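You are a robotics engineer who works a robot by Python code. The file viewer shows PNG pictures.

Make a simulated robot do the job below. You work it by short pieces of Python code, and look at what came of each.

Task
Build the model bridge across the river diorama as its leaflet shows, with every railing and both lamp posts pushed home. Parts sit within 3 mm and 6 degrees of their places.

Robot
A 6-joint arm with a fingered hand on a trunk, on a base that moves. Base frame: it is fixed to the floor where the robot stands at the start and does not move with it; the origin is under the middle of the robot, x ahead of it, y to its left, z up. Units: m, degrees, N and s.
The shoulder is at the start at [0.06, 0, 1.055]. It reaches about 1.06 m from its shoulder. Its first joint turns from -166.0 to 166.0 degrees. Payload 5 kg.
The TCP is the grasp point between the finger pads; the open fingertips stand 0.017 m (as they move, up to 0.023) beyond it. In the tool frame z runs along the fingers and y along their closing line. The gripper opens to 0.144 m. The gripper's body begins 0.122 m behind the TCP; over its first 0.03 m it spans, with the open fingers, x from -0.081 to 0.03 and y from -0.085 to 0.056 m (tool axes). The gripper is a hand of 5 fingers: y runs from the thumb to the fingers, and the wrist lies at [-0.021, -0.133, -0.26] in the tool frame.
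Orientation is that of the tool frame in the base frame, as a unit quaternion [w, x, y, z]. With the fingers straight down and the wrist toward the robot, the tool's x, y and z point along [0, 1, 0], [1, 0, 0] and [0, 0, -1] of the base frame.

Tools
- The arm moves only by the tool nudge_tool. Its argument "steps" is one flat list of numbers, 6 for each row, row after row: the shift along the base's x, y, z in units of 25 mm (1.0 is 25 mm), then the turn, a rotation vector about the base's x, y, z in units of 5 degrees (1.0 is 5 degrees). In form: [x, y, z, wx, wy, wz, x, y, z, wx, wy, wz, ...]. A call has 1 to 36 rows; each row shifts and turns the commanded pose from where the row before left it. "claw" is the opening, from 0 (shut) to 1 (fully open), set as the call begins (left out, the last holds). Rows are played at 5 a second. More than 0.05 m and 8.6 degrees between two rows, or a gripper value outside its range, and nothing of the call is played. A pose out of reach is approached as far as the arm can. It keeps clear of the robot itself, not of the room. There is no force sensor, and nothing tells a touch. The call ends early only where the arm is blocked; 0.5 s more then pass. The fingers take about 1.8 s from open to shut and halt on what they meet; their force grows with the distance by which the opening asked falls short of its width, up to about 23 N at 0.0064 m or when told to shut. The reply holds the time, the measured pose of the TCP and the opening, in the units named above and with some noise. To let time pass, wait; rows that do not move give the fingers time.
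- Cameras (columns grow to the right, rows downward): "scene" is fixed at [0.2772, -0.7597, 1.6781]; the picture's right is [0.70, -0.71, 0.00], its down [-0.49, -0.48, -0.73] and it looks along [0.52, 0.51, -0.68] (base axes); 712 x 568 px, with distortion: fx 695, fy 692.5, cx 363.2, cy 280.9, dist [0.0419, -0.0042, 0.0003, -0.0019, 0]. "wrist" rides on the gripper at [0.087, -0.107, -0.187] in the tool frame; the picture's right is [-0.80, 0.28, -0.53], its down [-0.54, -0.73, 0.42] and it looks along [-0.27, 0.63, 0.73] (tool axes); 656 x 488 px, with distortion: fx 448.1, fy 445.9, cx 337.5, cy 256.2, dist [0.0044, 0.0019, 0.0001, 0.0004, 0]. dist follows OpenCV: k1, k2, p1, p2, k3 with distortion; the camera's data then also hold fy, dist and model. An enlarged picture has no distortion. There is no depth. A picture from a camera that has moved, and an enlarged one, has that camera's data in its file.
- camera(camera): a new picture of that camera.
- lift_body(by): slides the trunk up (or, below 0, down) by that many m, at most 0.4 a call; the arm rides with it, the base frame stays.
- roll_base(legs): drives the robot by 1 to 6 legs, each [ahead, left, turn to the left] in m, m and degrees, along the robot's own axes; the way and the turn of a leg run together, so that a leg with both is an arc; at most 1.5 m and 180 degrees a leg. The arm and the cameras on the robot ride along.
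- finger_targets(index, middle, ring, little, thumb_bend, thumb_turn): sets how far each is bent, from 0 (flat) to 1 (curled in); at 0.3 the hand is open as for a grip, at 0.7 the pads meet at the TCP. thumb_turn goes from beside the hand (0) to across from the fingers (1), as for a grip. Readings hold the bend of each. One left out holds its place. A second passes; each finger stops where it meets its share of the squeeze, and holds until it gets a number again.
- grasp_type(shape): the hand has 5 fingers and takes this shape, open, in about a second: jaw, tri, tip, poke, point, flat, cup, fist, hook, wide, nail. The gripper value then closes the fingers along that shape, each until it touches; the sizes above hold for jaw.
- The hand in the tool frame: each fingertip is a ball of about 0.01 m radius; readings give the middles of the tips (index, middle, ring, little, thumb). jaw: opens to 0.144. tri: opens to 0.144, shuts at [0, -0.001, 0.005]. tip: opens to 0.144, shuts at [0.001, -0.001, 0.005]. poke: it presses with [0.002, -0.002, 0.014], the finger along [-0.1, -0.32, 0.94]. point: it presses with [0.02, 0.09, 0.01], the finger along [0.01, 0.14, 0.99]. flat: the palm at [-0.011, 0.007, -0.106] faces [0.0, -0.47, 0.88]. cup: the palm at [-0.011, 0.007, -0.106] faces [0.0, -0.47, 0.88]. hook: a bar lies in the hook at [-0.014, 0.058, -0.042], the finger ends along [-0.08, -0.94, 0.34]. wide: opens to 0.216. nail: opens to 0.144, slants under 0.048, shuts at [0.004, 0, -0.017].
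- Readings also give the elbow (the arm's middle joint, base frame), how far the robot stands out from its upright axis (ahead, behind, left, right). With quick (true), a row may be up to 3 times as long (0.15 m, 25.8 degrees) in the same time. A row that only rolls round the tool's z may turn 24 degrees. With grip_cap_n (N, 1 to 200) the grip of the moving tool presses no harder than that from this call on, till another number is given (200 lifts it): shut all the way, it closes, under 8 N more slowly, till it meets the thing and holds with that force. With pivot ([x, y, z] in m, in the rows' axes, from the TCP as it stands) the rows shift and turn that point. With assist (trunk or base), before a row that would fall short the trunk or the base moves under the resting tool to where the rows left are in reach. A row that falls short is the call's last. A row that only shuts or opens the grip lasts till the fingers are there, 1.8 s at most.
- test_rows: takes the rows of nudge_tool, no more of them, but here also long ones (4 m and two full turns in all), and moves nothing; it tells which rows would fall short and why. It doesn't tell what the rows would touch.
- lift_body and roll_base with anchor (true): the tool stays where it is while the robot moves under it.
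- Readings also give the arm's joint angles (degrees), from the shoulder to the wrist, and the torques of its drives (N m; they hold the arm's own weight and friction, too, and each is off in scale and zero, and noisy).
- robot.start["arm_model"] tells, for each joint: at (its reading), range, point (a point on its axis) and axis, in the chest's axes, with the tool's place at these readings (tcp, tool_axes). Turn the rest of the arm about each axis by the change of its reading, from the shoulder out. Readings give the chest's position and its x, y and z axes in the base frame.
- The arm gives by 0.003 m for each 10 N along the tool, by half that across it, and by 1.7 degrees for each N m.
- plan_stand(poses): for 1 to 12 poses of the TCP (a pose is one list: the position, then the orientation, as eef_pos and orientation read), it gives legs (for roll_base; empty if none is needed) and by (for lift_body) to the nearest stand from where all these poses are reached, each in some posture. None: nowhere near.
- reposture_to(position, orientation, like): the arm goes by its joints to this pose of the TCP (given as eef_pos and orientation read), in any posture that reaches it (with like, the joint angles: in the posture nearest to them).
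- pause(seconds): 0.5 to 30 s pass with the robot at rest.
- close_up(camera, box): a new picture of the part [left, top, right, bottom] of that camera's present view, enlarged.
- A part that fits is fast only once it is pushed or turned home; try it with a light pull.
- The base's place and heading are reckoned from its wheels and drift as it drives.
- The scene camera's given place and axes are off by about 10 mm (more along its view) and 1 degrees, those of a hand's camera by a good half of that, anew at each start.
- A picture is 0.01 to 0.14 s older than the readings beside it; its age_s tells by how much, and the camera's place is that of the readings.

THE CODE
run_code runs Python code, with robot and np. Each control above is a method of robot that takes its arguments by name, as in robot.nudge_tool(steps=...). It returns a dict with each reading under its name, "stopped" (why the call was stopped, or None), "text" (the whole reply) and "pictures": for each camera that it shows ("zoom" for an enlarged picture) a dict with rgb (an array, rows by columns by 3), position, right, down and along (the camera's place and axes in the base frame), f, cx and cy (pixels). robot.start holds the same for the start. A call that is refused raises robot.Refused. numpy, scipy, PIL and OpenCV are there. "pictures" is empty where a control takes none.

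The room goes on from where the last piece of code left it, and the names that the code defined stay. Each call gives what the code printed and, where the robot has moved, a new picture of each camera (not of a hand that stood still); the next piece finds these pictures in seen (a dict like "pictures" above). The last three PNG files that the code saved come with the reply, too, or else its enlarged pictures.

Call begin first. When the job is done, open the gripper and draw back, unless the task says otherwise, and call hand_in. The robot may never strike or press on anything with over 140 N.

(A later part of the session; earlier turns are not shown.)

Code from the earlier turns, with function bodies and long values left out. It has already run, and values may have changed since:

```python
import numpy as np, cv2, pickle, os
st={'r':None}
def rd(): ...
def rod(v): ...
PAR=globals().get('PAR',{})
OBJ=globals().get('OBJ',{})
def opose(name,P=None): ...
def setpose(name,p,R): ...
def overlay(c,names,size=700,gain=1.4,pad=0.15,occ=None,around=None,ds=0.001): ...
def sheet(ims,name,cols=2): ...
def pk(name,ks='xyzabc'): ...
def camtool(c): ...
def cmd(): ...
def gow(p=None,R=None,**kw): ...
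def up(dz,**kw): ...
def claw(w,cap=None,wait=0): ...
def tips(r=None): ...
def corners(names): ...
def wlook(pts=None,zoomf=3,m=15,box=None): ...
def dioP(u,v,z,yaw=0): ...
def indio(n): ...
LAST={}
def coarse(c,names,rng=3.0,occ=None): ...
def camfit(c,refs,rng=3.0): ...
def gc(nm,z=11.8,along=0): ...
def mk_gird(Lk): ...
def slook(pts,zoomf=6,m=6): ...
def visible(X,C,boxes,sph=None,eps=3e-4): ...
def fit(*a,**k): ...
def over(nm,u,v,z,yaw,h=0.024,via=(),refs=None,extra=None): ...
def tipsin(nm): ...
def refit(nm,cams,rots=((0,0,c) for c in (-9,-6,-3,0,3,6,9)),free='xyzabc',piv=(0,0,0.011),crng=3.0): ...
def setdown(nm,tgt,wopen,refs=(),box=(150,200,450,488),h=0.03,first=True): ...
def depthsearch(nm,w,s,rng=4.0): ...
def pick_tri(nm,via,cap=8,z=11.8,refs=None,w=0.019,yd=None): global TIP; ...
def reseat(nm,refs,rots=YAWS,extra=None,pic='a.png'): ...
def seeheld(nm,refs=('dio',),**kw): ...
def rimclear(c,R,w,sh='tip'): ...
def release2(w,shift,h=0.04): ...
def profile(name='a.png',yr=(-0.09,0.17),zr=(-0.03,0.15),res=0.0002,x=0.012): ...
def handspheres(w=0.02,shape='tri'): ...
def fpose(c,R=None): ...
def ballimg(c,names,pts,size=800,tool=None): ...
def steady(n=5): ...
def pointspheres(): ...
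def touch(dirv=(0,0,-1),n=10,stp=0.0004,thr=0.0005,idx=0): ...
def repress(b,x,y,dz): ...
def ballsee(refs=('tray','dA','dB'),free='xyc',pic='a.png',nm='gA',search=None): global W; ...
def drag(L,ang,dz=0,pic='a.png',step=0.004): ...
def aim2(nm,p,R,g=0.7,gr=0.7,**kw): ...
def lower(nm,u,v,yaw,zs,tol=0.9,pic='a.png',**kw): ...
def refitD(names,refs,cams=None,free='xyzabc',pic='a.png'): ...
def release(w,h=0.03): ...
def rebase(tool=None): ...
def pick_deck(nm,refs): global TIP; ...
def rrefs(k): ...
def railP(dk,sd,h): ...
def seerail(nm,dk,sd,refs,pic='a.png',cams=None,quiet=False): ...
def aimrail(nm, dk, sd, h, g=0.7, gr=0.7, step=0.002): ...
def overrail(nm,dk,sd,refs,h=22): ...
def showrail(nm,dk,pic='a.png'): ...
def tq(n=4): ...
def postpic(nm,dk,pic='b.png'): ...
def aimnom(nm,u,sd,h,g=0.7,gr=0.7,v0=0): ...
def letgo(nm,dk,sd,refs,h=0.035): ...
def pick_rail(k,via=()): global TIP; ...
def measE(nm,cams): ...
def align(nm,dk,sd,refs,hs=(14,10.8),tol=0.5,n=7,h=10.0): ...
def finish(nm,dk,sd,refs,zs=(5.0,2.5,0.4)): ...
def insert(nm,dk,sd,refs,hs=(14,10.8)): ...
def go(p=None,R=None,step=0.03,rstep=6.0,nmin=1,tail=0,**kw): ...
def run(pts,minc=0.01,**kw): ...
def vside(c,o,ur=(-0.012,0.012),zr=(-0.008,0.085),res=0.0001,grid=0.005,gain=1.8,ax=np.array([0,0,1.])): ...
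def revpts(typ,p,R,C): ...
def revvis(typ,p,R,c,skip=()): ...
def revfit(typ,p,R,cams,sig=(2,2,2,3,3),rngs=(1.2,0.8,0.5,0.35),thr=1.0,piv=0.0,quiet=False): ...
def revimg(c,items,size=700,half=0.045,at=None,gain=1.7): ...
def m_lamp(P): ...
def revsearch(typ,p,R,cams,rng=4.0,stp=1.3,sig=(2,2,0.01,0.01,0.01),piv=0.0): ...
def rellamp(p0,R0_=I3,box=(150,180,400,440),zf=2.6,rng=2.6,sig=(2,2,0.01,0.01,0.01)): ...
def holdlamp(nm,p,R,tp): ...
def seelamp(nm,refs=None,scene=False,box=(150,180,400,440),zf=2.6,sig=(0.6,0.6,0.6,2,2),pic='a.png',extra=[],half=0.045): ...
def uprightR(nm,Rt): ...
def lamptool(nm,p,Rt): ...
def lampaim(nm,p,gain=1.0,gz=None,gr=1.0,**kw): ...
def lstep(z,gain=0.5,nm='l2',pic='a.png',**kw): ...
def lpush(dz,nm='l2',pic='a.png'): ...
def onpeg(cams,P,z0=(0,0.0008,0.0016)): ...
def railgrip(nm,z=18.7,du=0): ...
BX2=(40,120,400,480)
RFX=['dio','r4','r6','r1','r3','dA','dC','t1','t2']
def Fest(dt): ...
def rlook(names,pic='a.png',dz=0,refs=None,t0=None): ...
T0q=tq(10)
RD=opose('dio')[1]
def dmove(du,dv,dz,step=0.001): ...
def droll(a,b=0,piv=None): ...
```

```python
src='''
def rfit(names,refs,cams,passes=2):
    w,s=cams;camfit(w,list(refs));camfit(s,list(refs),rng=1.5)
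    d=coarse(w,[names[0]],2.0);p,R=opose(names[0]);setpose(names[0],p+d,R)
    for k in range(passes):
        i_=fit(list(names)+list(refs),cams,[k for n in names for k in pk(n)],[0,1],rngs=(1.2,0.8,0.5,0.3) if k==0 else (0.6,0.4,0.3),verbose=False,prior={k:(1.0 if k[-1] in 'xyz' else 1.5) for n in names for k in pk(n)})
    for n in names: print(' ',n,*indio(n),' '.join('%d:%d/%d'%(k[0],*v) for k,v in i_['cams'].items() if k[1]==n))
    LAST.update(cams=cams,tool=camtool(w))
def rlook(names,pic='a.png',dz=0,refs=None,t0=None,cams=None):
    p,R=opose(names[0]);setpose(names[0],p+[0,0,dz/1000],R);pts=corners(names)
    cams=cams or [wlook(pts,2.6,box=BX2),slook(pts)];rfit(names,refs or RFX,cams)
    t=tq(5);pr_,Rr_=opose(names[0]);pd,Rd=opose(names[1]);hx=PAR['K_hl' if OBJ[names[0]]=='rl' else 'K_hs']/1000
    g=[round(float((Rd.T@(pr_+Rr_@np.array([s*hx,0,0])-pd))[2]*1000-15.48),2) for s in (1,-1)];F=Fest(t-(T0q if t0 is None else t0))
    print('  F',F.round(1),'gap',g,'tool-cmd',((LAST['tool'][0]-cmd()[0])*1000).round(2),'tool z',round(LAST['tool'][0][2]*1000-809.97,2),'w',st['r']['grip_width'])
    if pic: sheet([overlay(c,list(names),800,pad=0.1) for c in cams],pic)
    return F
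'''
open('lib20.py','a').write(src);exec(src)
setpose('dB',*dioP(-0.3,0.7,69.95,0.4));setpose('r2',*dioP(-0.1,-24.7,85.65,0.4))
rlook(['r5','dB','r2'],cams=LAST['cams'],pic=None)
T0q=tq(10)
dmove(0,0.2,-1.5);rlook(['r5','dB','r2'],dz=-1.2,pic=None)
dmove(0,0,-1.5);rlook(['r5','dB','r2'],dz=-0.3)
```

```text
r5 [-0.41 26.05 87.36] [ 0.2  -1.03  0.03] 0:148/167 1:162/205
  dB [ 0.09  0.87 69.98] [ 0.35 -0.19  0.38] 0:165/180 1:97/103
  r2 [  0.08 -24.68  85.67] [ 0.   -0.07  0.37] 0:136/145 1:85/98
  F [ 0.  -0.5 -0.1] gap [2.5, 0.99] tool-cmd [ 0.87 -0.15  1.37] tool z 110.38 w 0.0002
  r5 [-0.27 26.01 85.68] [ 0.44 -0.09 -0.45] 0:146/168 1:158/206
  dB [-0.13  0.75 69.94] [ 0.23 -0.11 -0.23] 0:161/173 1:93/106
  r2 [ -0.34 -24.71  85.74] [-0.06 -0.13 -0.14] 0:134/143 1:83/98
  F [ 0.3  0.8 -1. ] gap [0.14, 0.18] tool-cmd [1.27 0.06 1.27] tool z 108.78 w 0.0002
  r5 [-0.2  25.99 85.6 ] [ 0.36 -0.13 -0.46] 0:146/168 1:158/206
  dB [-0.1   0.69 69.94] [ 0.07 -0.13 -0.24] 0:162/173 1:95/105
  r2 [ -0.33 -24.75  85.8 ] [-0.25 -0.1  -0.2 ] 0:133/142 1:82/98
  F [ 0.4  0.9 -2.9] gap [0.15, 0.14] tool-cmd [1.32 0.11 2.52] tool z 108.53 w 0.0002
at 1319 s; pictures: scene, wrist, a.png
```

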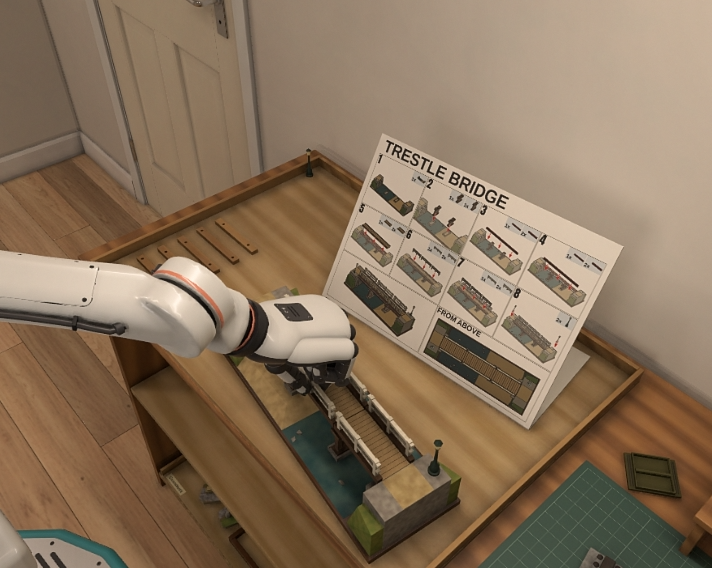

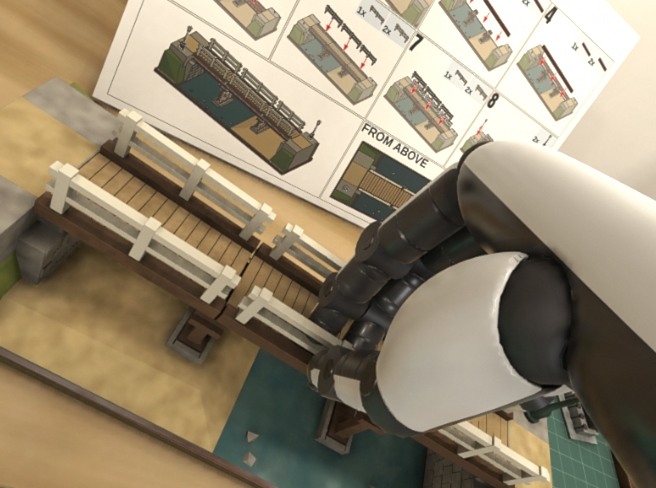

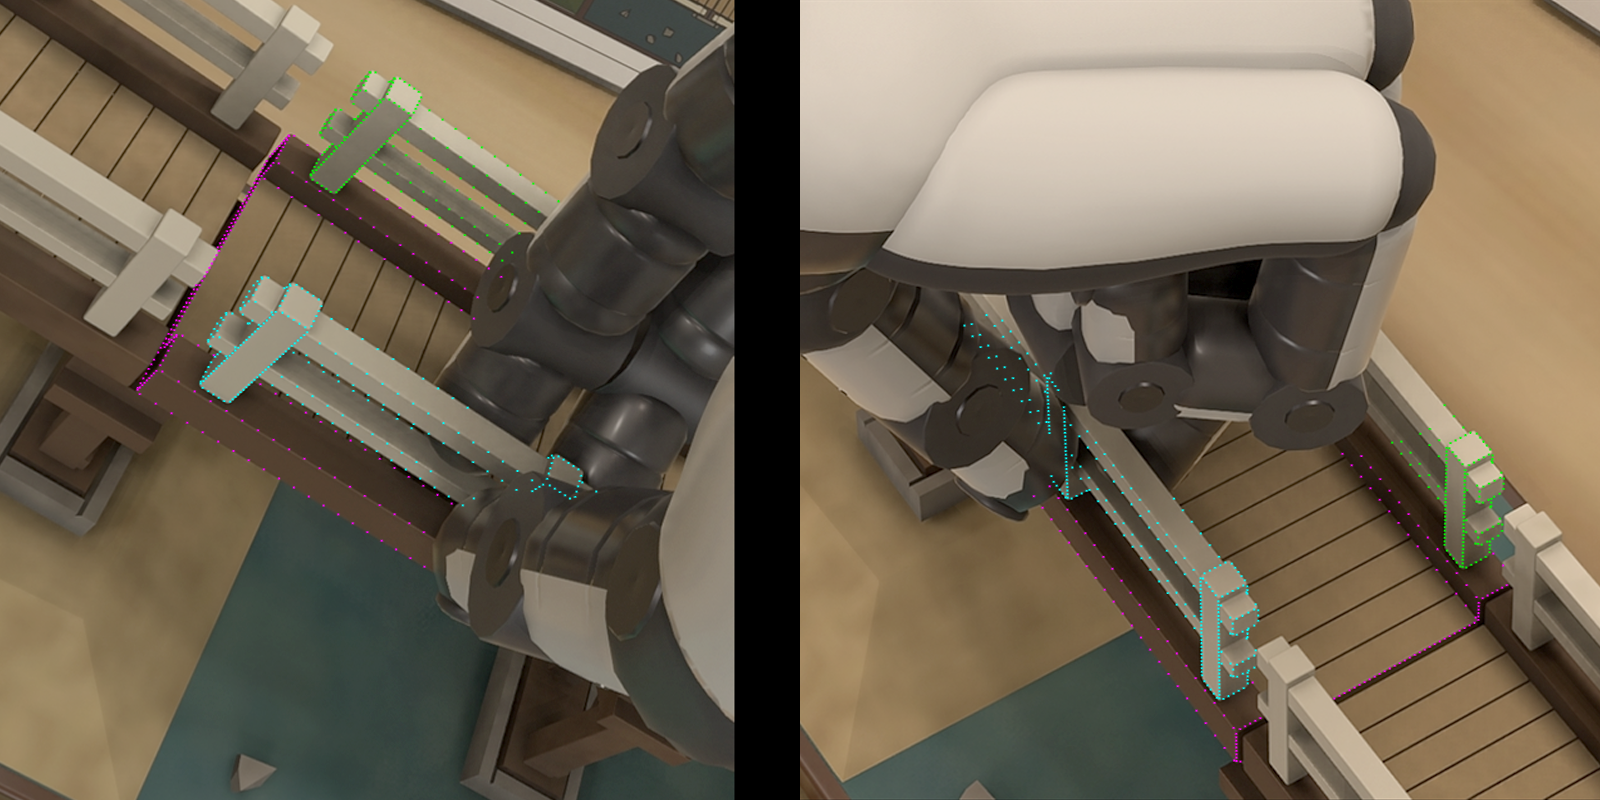

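```python
for k in range(5):
    a5=indio('r5')[1][0];a2=indio('r2')[1][0];m=(a5+a2)/2
    dv=float(np.clip(m*0.4,-0.4,0.3))-0.1
    dmove(0,dv,-2.0);F=rlook(['r5','dB','r2'],pic=None)
    if indio('r2')[1][0]<-1.5 or abs(indio('r5')[1][0])>3 or F[2]<-15: break
sheet([overlay(c_,['r5','dB','r2'],800,pad=0.1) for c_ in LAST['cams']],'a.png')
```

```text
r5 [-0.29 25.75 85.48] [ 0.59 -0.12 -0.46] 0:146/165 1:166/213
  dB [-0.17  0.51 69.86] [ 0.04 -0.11 -0.27] 0:161/172 1:91/105
  r2 [ -0.41 -24.92  85.73] [-0.23 -0.09 -0.21] 0:132/141 1:84/98
  F [-0.2 -0.1 -5.9] gap [0.13, 0.12] tool-cmd [ 1.54 -0.05  4.25] tool z 108.26 w 0.0002
  r5 [-0.39 25.72 85.48] [ 0.48 -0.11 -0.44] 0:143/170 1:161/211
  dB [-0.23  0.45 69.9 ] [-0.09 -0.11 -0.27] 0:160/174 1:94/105
  r2 [ -0.45 -24.93  85.82] [-0.36 -0.12 -0.19] 0:131/144 1:83/98
  F [-0.8 -0.5 -8.9] gap [0.14, 0.14] tool-cmd [ 1.53 -0.16  5.96] tool z 107.97 w 0.0002
  r5 [-0.48 25.6  85.45] [ 0.81 -0.1  -0.43] 0:144/170 1:164/206
  dB [-0.28  0.32 69.9 ] [-0.19 -0.12 -0.26] 0:157/174 1:97/105
  r2 [ -0.54 -25.07  85.84] [-0.48 -0.07 -0.23] 0:136/144 1:85/98
  F [ -1.3  -0.2 -11.7] gap [0.14, 0.18] tool-cmd [ 1.59 -0.22  7.72] tool z 107.73 w 0.0002
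  r5 [-0.4  25.97 85.27] [ 0.17 -0.1  -0.41] 0:144/168 1:159/205
  dB [-0.23  0.14 70.57] [-2.29 -0.14 -0.27] 0:160/172 1:94/106
  r2 [ -0.55 -24.65  87.41] [-2.47  0.01 -0.31] 0:130/140 1:85/99
  F [ -0.4   0.7 -15. ] gap [0.2, 0.28] tool-cmd [1.02 0.06 9.36] tool z 107.37 w 0.0002
at 1334 s; pictures: scene, wrist, a.png
```

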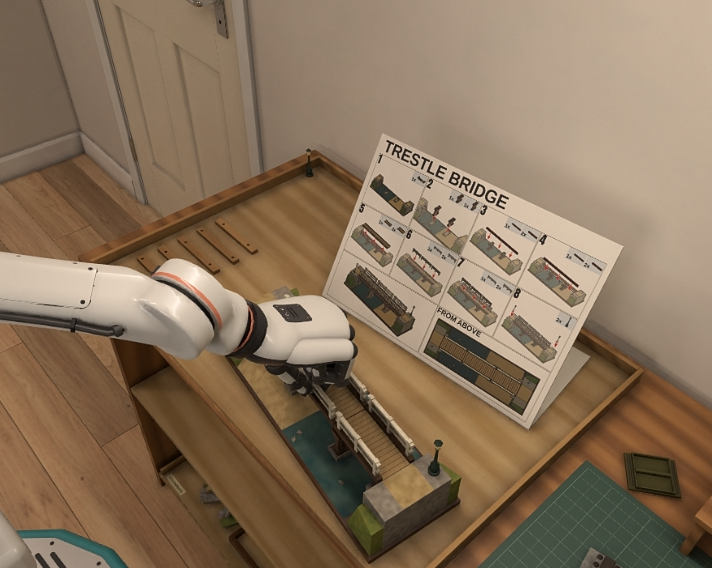

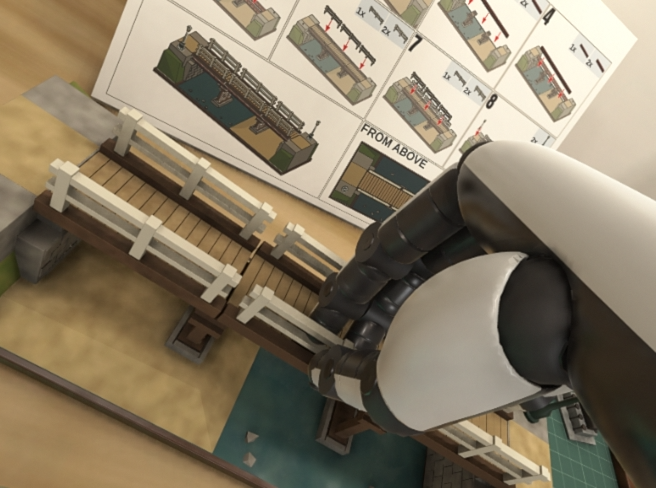

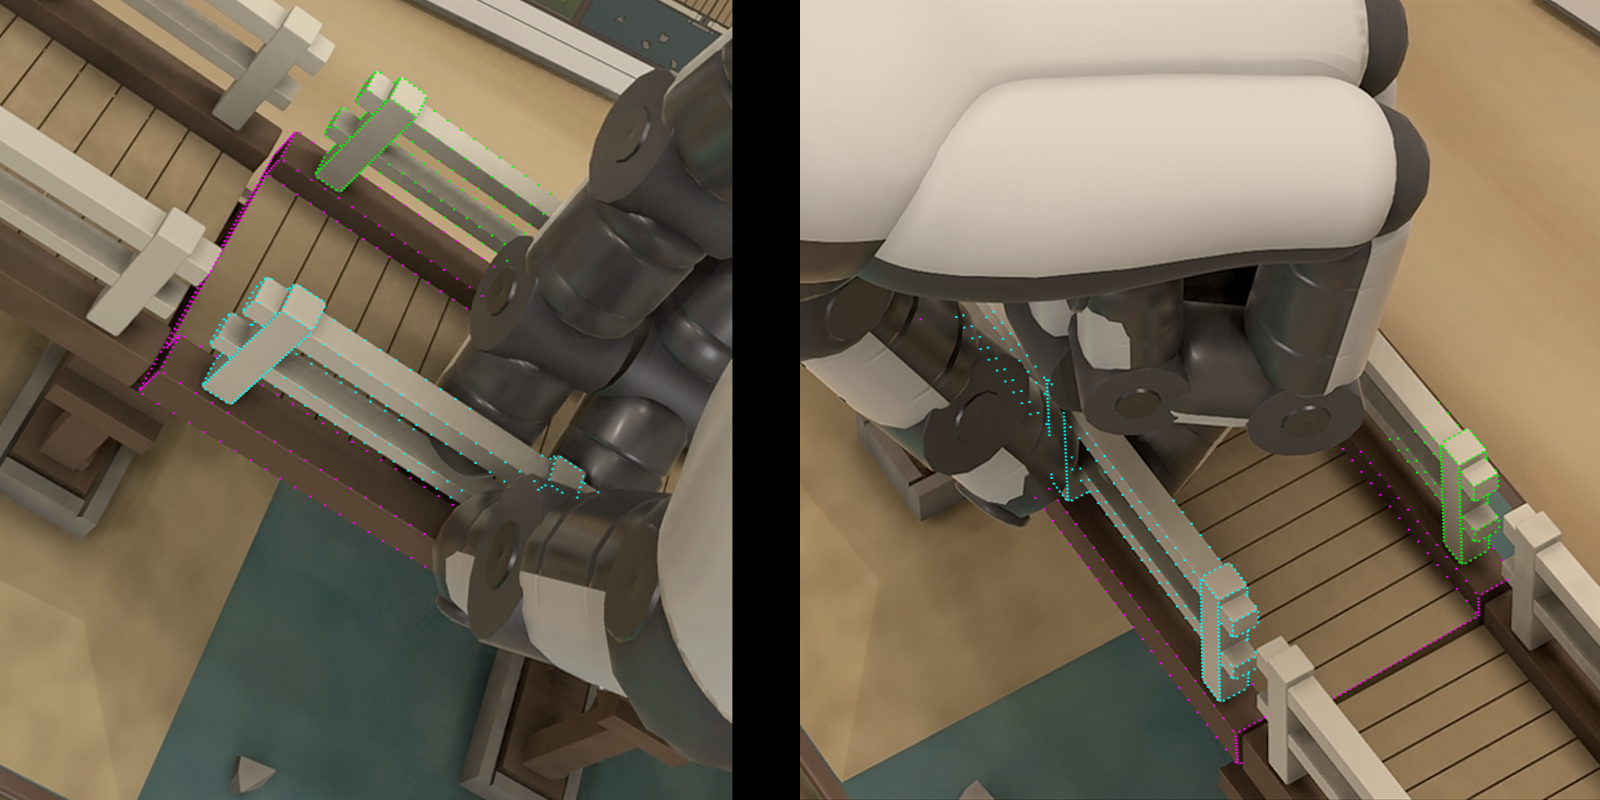

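```python
dmove(0,-0.1,4.0);setpose('dB',*dioP(-0.25,0.45,69.95,-0.25));setpose('r2',*dioP(-0.45,-24.9,85.8,-0.25));rlook(['r5','dB','r2'],pic=None)
dmove(0,0.3,4.5);rlook(['r5','dB','r2'],pic=None)
dmove(0,0,2.0);rlook(['r5','dB','r2'],dz=1.0)
```

```text
r5 [-0.43 25.78 85.41] [ 1.37 -0.1  -0.34] 0:144/169 1:159/200
  dB [-0.24  0.32 70.09] [-0.91 -0.11 -0.23] 0:157/173 1:90/103
  r2 [ -0.49 -24.86  86.36] [-1.17 -0.04 -0.22] 0:130/142 1:87/98
  F [  0.1   1.5 -10.2] gap [0.23, 0.26] tool-cmd [0.92 0.05 6.01] tool z 108.02 w 0.0002
  r5 [-0.55 26.61 85.4 ] [ 1.38 -0.12 -0.16] 0:141/167 1:168/211
  dB [-0.32  0.83 70.63] [-2.25 -0.15 -0.14] 0:159/176 1:94/105
  r2 [ -0.53 -23.97  87.47] [-2.53 -0.06 -0.15] 0:130/142 1:87/99
  F [-1.1  1.1 -4.4] gap [0.27, 0.32] tool-cmd [ 0.27 -0.09  2.  ] tool z 108.51 w 0.0002
  r5 [-0.76 26.15 85.54] [ 2.   -0.13  0.29] 0:141/166 1:148/195
  dB [-0.36  0.85 69.8 ] [ 0.15 -0.19  0.22] 0:162/174 1:101/106
  r2 [ -0.23 -24.01  86.48] [-0.19 -0.08  0.48] 0:134/142 1:57/96
  F [ 0.7  1.4 -1.4] gap [0.15, 0.25] tool-cmd [ 0.93 -0.25  0.28] tool z 108.79 w 0.0002
at 1346 s; pictures: scene, wrist, a.png
```

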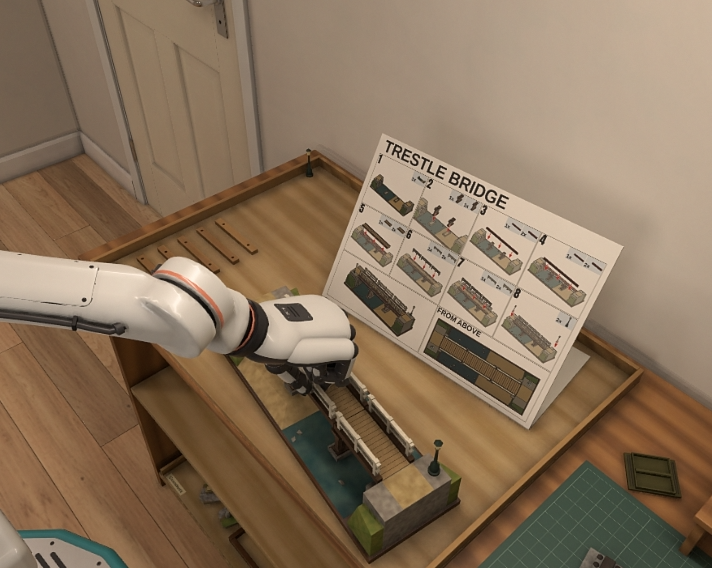

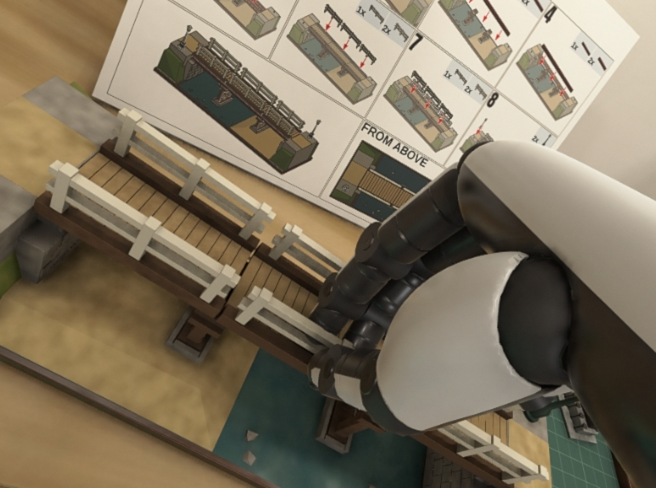

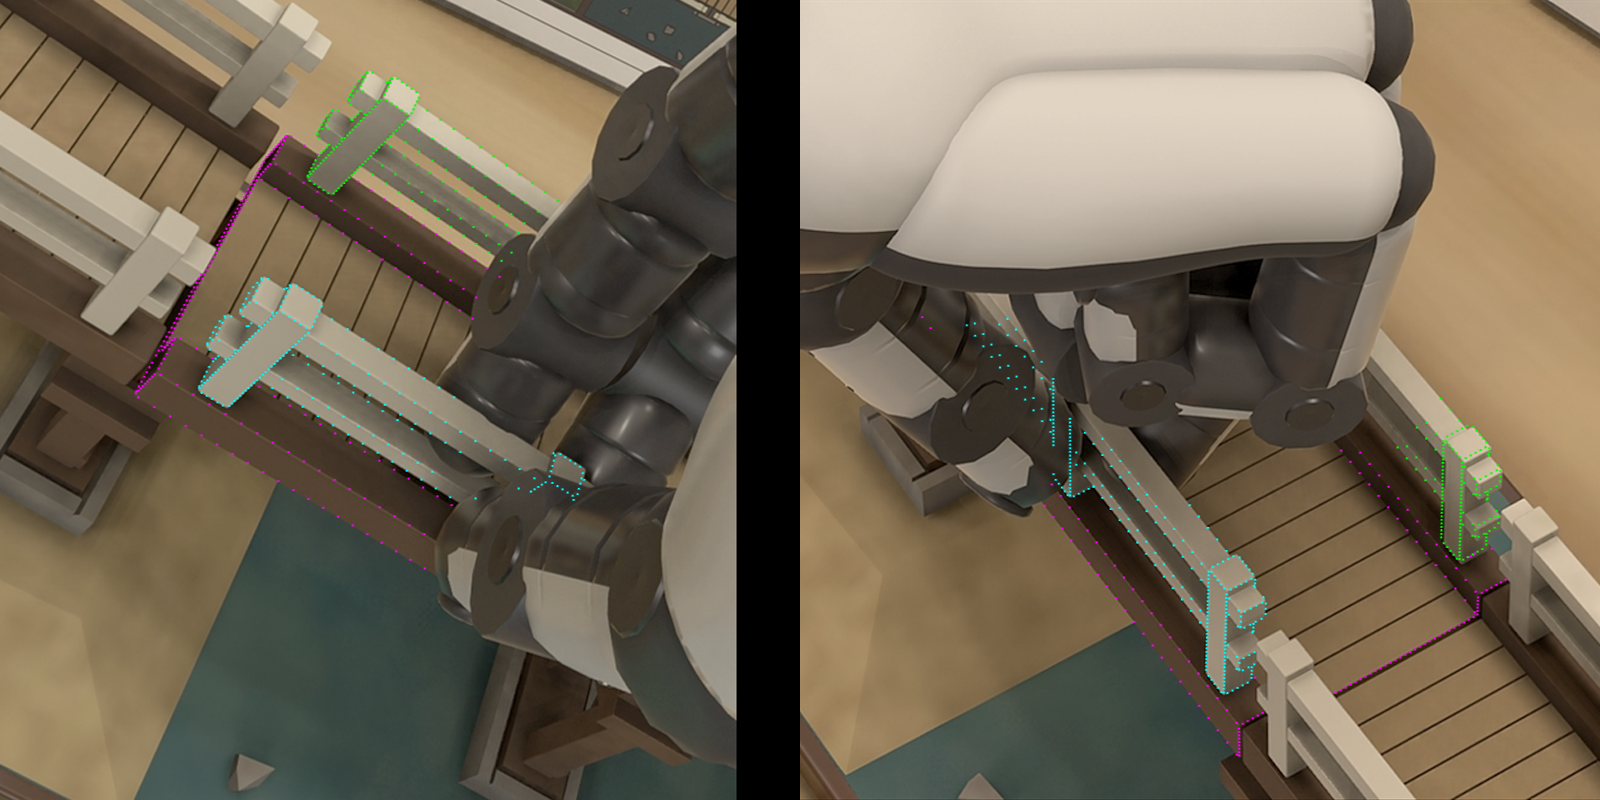

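```python
setpose('r2',*dioP(-0.4,-24.6,85.65,0.2))
dmove(0,0,2.0);rlook(['r5','dB','r2'],dz=1.2)
```

```text
r5 [-0.16 25.86 86.76] [ 1.98 -1.25  0.69] 0:145/167 1:162/206
  dB [-0.13  0.71 69.78] [ 0.31 -0.07  0.4 ] 0:166/178 1:95/107
  r2 [ -0.04 -24.81  85.5 ] [ 0.08 -0.08  0.48] 0:138/144 1:86/98
  F [0.1 0.2 0.1] gap [2.43, 0.3] tool-cmd [ 1.2  -0.16 -0.29] tool z 110.21 w 0.0002
at 1350 s; pictures: scene, wrist, a.png
```

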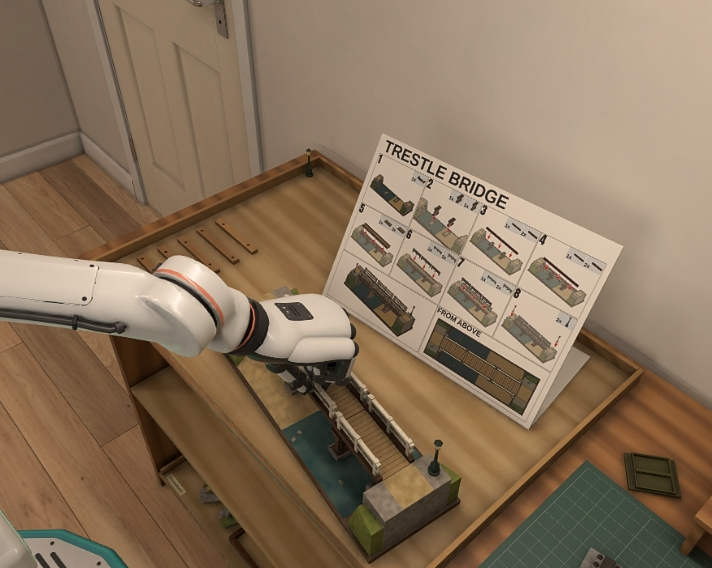

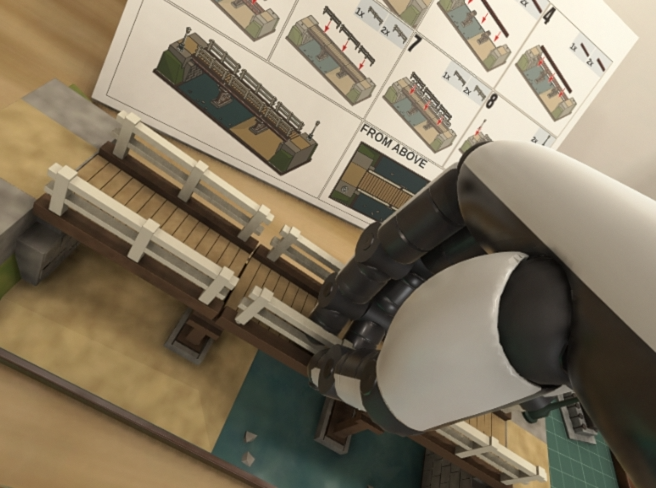

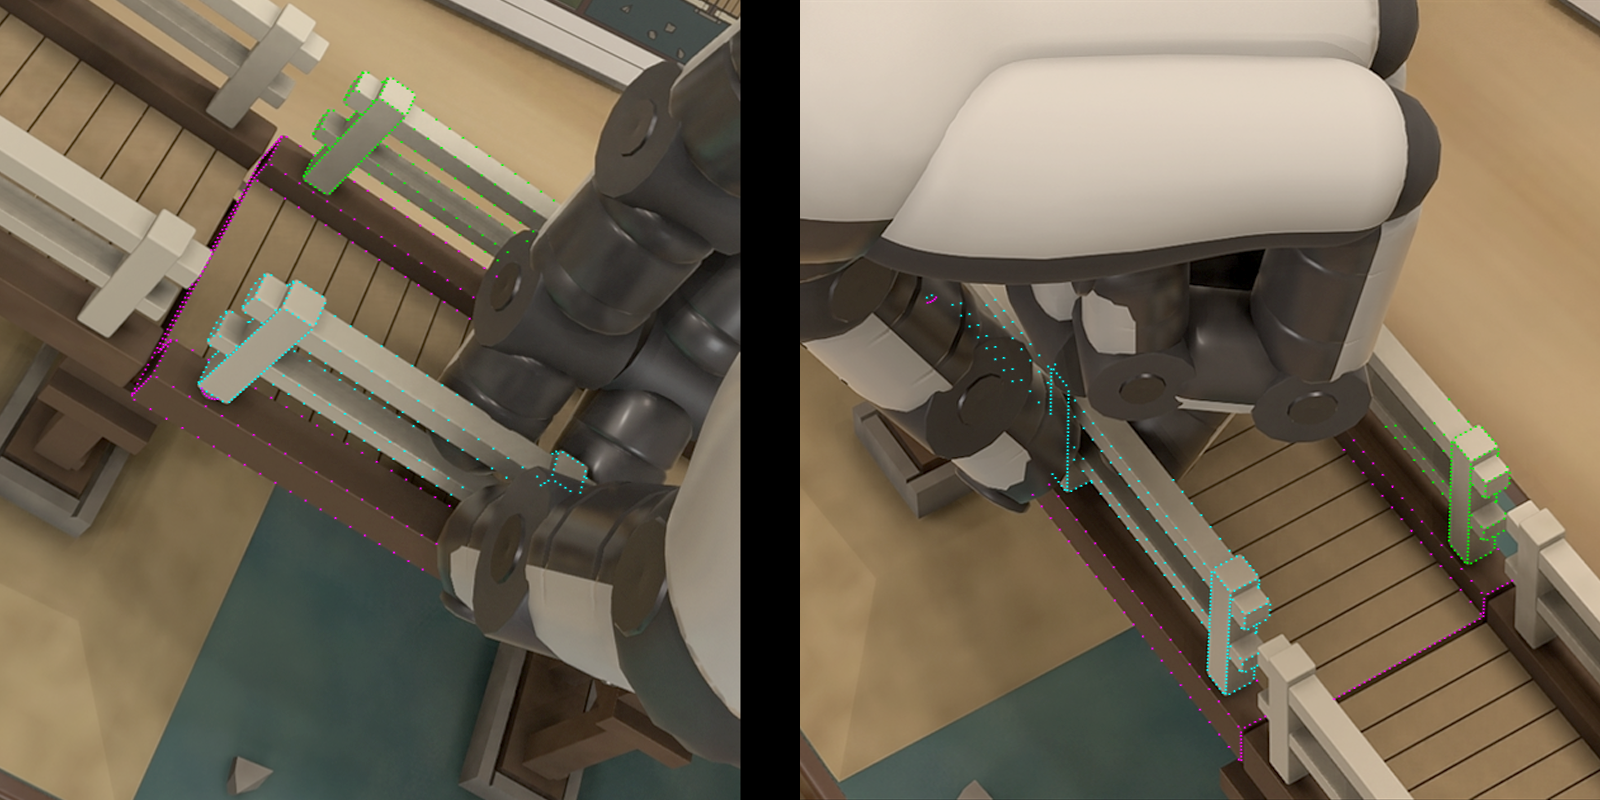

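```python
dmove(0,0,1.2);rlook(['r5','dB','r2'],dz=1.0)
```

```text
r5 [-0.02 26.1  88.3 ] [ 1.87 -0.92  0.47] 0:142/166 1:163/206
  dB [-0.06  0.78 69.78] [ 0.35 -0.09  0.37] 0:164/180 1:104/116
  r2 [ -0.02 -24.74  85.52] [ 0.12 -0.05  0.41] 0:137/144 1:88/103
  F [0.2 0.5 0.4] gap [3.64, 2.14] tool-cmd [ 1.07  0.18 -0.03] tool z 111.68 w 0.0002
at 1354 s; pictures: scene, wrist, a.png
```

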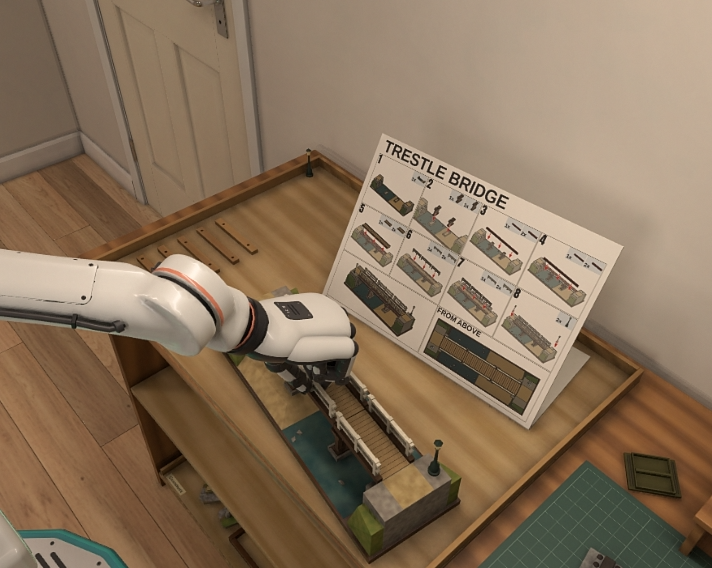

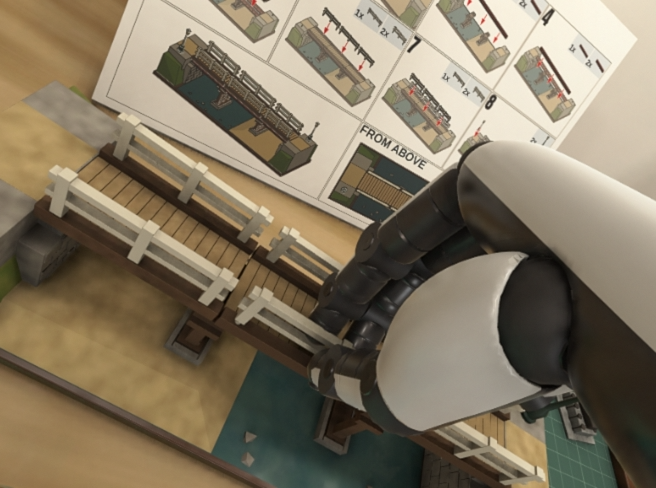

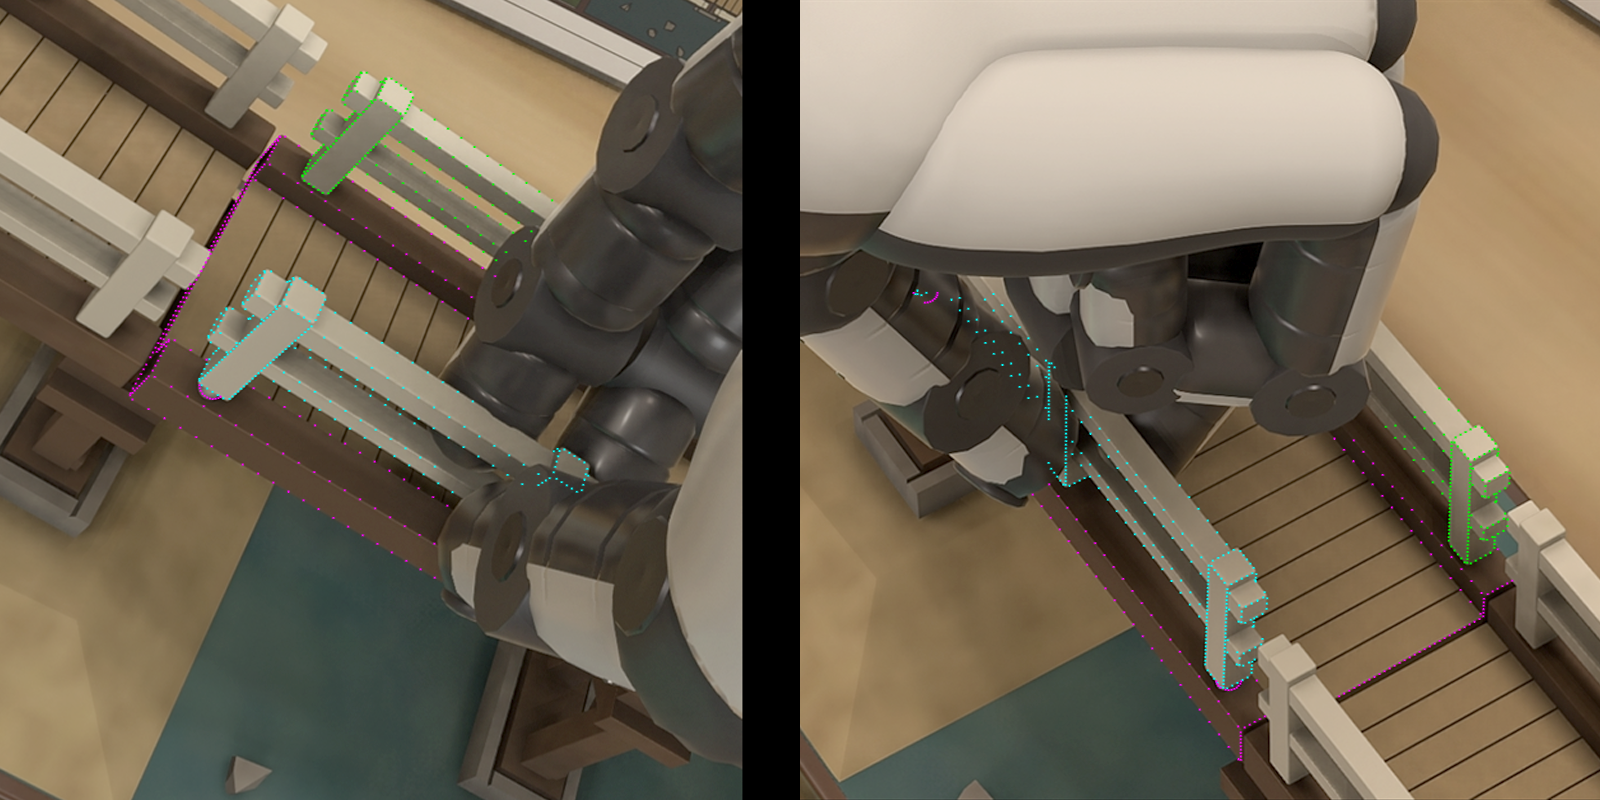

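```python
claw(0,cap=8,wait=2)
dmove(0,0,-2.0);rlook(['r5','dB','r2'],dz=-1.6,pic=None)
dmove(0,0,-2.0);rlook(['r5','dB','r2'],dz=-1.0,pic=None)
```

```text
r5 [ 0.12 26.09 86.03] [ 1.51 -0.54  0.45] 0:147/172 1:164/208
  dB [ 0.31  0.92 69.86] [ 0.32 -0.22  0.3 ] 0:154/170 1:98/106
  r2 [  0.27 -24.64  85.54] [ 0.03 -0.1   0.27] 0:139/146 1:86/98
  F [ 0.2  0.2 -0.2] gap [0.83, 0.26] tool-cmd [ 1.45  0.3  -0.44] tool z 109.26 w 0.0002
  r5 [-0.29 26.53 85.47] [ 0.46 -0.12  0.21] 0:143/163 1:166/212
  dB [ 0.11  0.92 69.83] [-0.02 -0.13  0.17] 0:157/171 1:93/106
  r2 [  0.08 -24.51  85.71] [-0.3  -0.12  0.22] 0:135/144 1:84/98
  F [-0.5  0.8 -2.4] gap [0.16, 0.18] tool-cmd [0.59 0.13 0.86] tool z 108.57 w 0.0002
at 1362 s; pictures: scene, wrist, 4262_zoom.png, 4264_zoom.png, 4265_zoom.png
```

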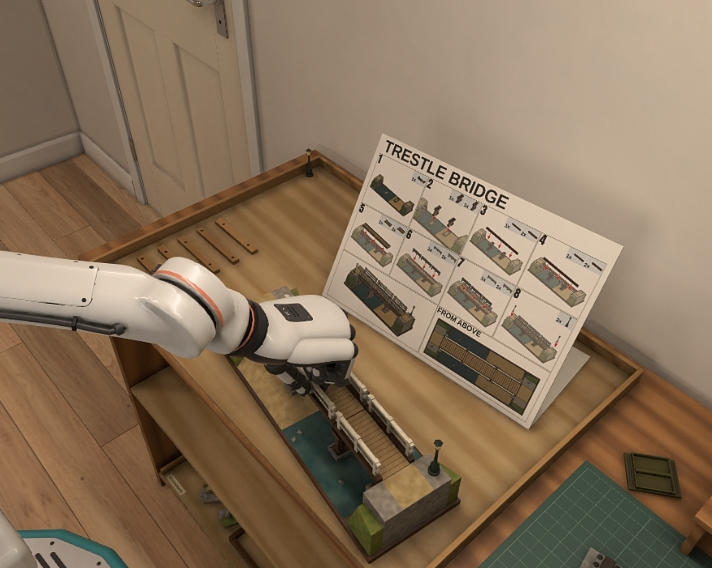

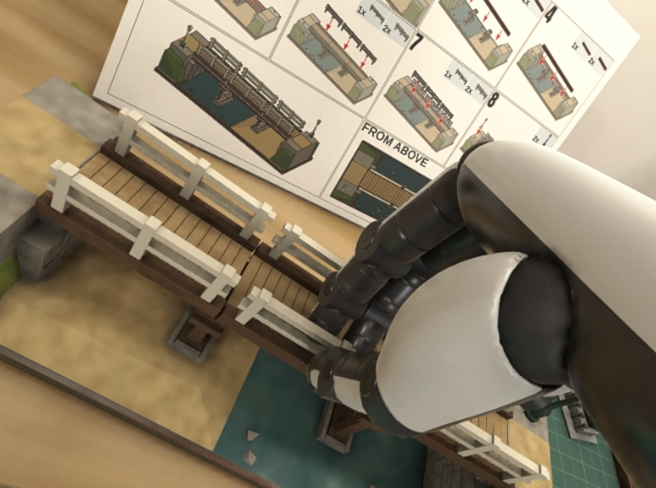

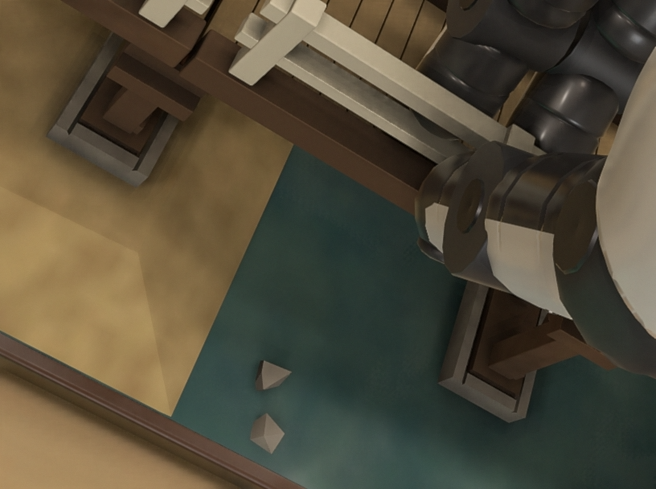

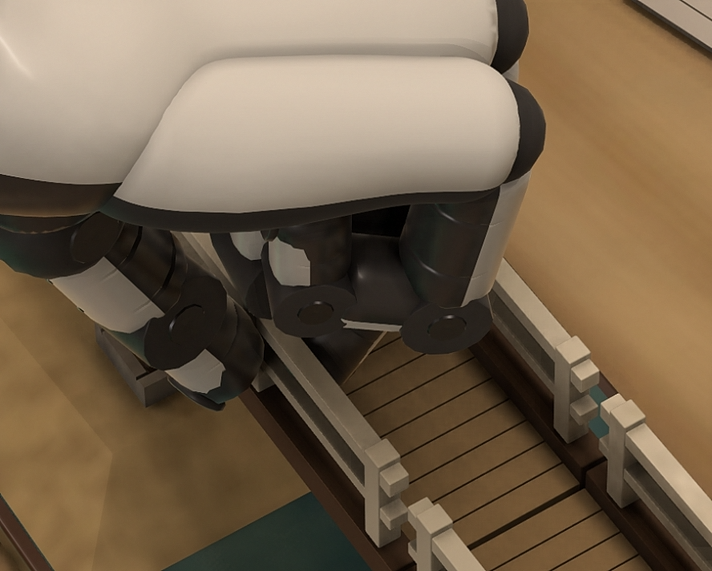

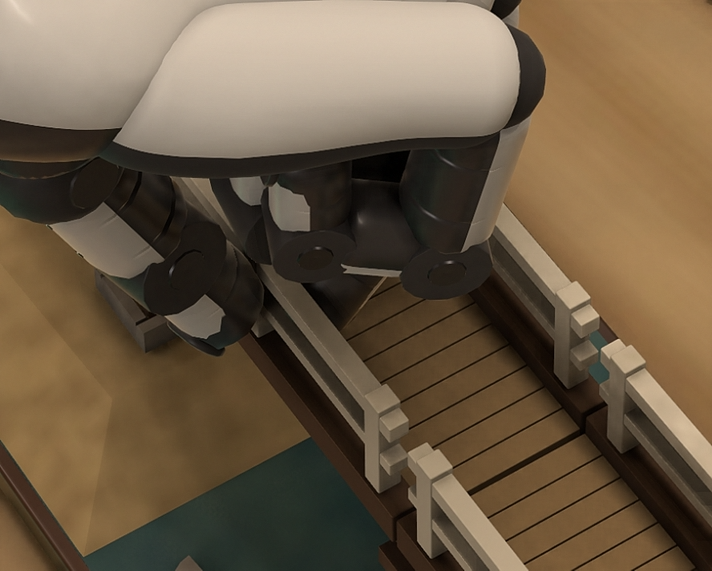

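```python
dmove(0,-0.3,-1.8);rlook(['r5','dB','r2'],pic=None)
dmove(0,0.1,2.4);rlook(['r5','dB','r2'],pic=None)
dmove(0,0,1.5);rlook(['r5','dB','r2'],dz=0.5,pic=None)
dmove(0,0,1.0);rlook(['r5','dB','r2'],dz=1.0)
```

```text
r5 [-0.28 26.53 85.4 ] [ 0.44 -0.1   0.21] 0:148/168 1:163/212
  dB [ 0.13  0.91 69.91] [-0.22 -0.15  0.2 ] 0:157/171 1:94/106
  r2 [  0.06 -24.49  85.86] [-0.55 -0.07  0.2 ] 0:137/144 1:87/98
  F [-0.2  0.4 -4.7] gap [0.07, 0.15] tool-cmd [0.43 0.23 2.26] tool z 108.17 w 0.0002
  r5 [-0.33 26.24 85.53] [ 1.6  -0.11  0.17] 0:146/168 1:168/210
  dB [ 0.04  0.85 69.76] [ 0.22 -0.13  0.14] 0:161/174 1:94/105
  r2 [ -0.02 -24.66  85.53] [-0.03 -0.1   0.18] 0:136/145 1:85/98
  F [-0.5  0.4 -2. ] gap [0.17, 0.21] tool-cmd [0.99 0.01 0.42] tool z 108.73 w 0.0002
  r5 [-0.06 26.39 85.56] [ 1.6  -0.1   0.05] 0:144/168 1:174/211
  dB [ 0.12  1.01 69.76] [ 0.28 -0.13  0.01] 0:160/169 1:95/106
  r2 [ -0.01 -24.5   85.5 ] [ 0.02 -0.08  0.03] 0:138/144 1:89/100
  F [0.1 0.4 0.2] gap [0.17, 0.23] tool-cmd [ 0.8   0.39 -0.76] tool z 109.05 w 0.0002
  r5 [-0.63 26.39 87.29] [ 1.52 -0.48  0.03] 0:143/164 1:172/210
  dB [ 0.31  1.14 69.75] [ 0.45 -0.92  0.49] 0:151/182 1:101/110
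  r2 [ -0.42 -24.52  85.49] [-0.01 -0.06  0.02] 0:127/140 1:85/102
  F [-0.1  0.2  0.2] gap [1.48, 2.27] tool-cmd [ 0.58 -0.3   0.03] tool z 110.84 w 0.0002
at 1377 s; pictures: scene, wrist, a.png
```

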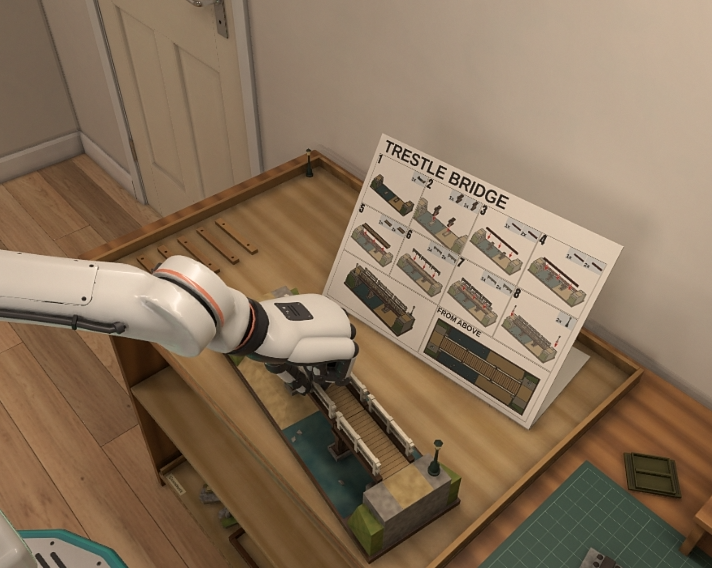

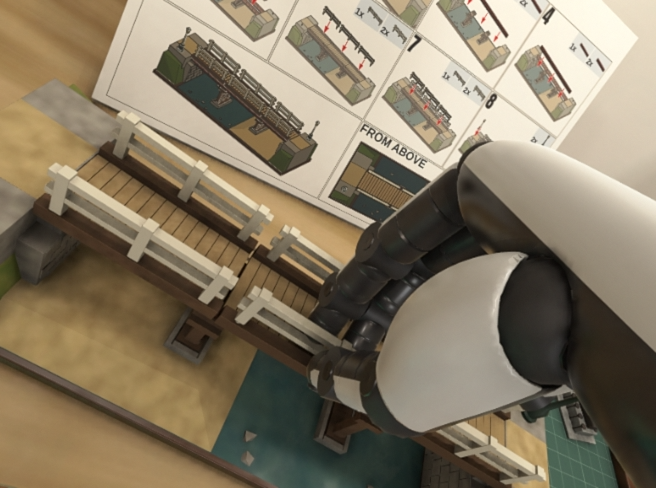

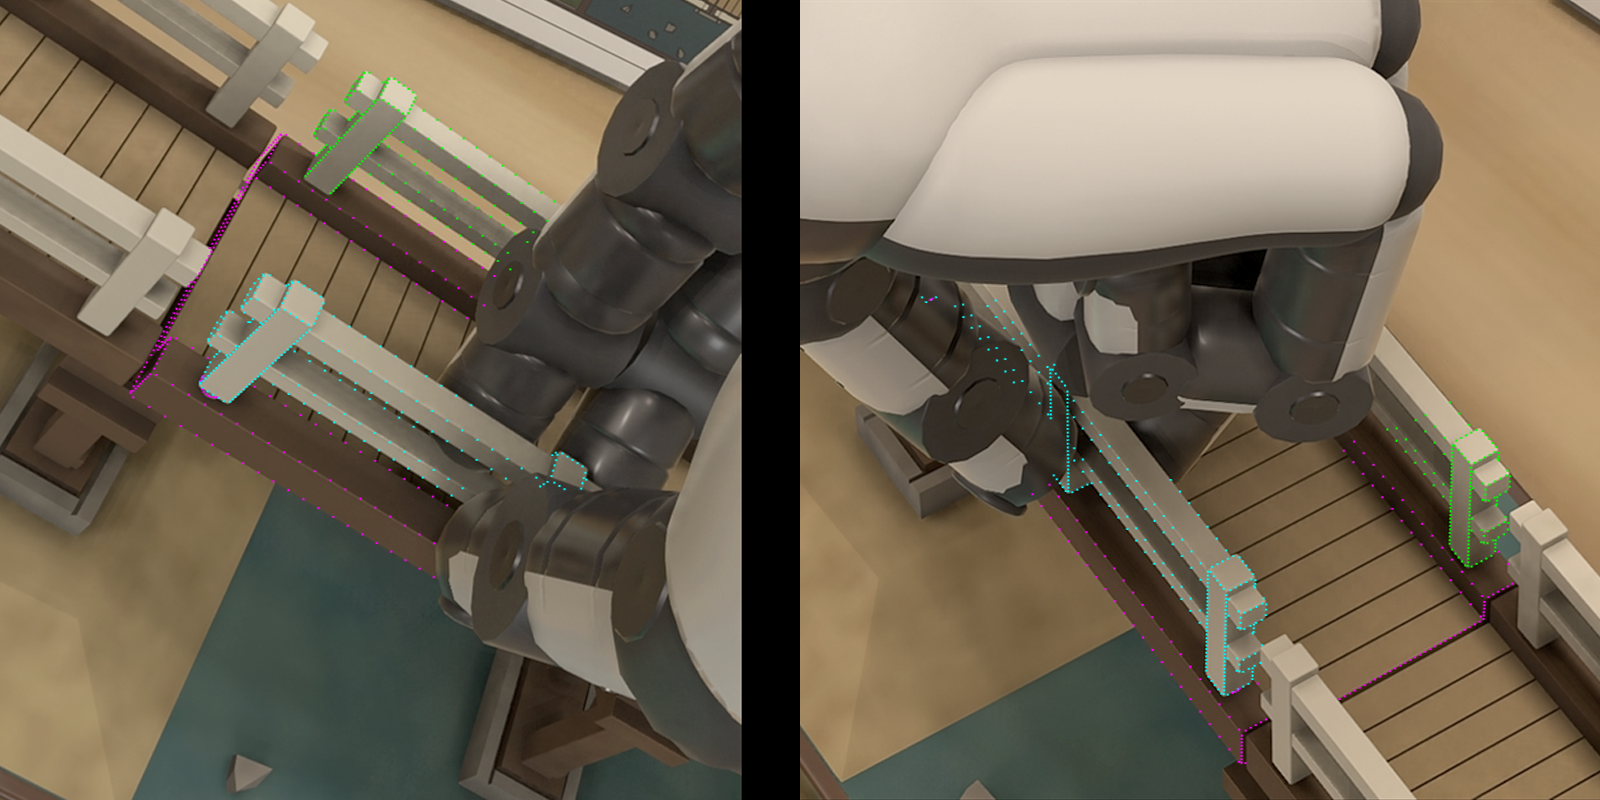

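```python
setpose('dB',*dioP(-0.2,0.9,69.85,0.0))
dmove(0.2,-0.4,-2.0);rlook(['r5','dB','r2'],dz=-1.5,pic=None)
dmove(0,0,-1.8);rlook(['r5','dB','r2'],pic=None)
dmove(0,0,0.9)
claw(0,cap=2,wait=2);claw(0.013,wait=3);rd();print(st['r']['grip_width'],tips())
up(0.012,step=0.004);up(0.023,step=0.008)
rlook(['r5','dB','r2'])
```

```text
r5 [-0.44 26.21 85.5 ] [ 1.48 -0.09 -0.16] 0:143/165 1:166/211
  dB [-0.2   1.01 69.75] [ 0.24 -0.13  0.01] 0:156/171 1:93/106
  r2 [ -0.32 -24.5   85.48] [-0.01 -0.09  0.04] 0:132/141 1:84/98
  F [ 0.5  0.6 -1. ] gap [0.13, 0.21] tool-cmd [ 0.41 -0.1   0.13] tool z 108.94 w 0.0002
  r5 [-0.49 26.15 85.5 ] [ 1.97 -0.1  -0.17] 0:148/169 1:165/207
  dB [-0.23  0.96 69.73] [ 0.22 -0.12 -0.02] 0:158/171 1:93/106
  r2 [ -0.36 -24.54  85.49] [-0.06 -0.08  0.01] 0:132/141 1:84/98
  F [-0.   0.5 -2.8] gap [0.18, 0.21] tool-cmd [ 0.82 -0.27  1.56] tool z 108.57 w 0.0002
0.0102 [[12.5, 17.7, 6.3], [-11.7, 16.9, 5.6], [0.3, -17.3, 4.7]]
  r5 [-0.5  26.2  85.39] [ 0.02 -0.07 -0.18] 0:157/184 1:211/253
  dB [-0.2   1.03 69.67] [ 0.43 -0.15  0.03] 0:164/189 1:132/151
  r2 [ -0.34 -24.5   85.39] [-0.   -0.11  0.08] 0:149/153 1:137/163
  F [-0.4 -0.2  0.1] gap [-0.02, 0.11] tool-cmd [ 1.09  0.37 -0.15] tool z 142.76 w 0.0102
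at 1393 s; pictures: scene, wrist, a.png
```

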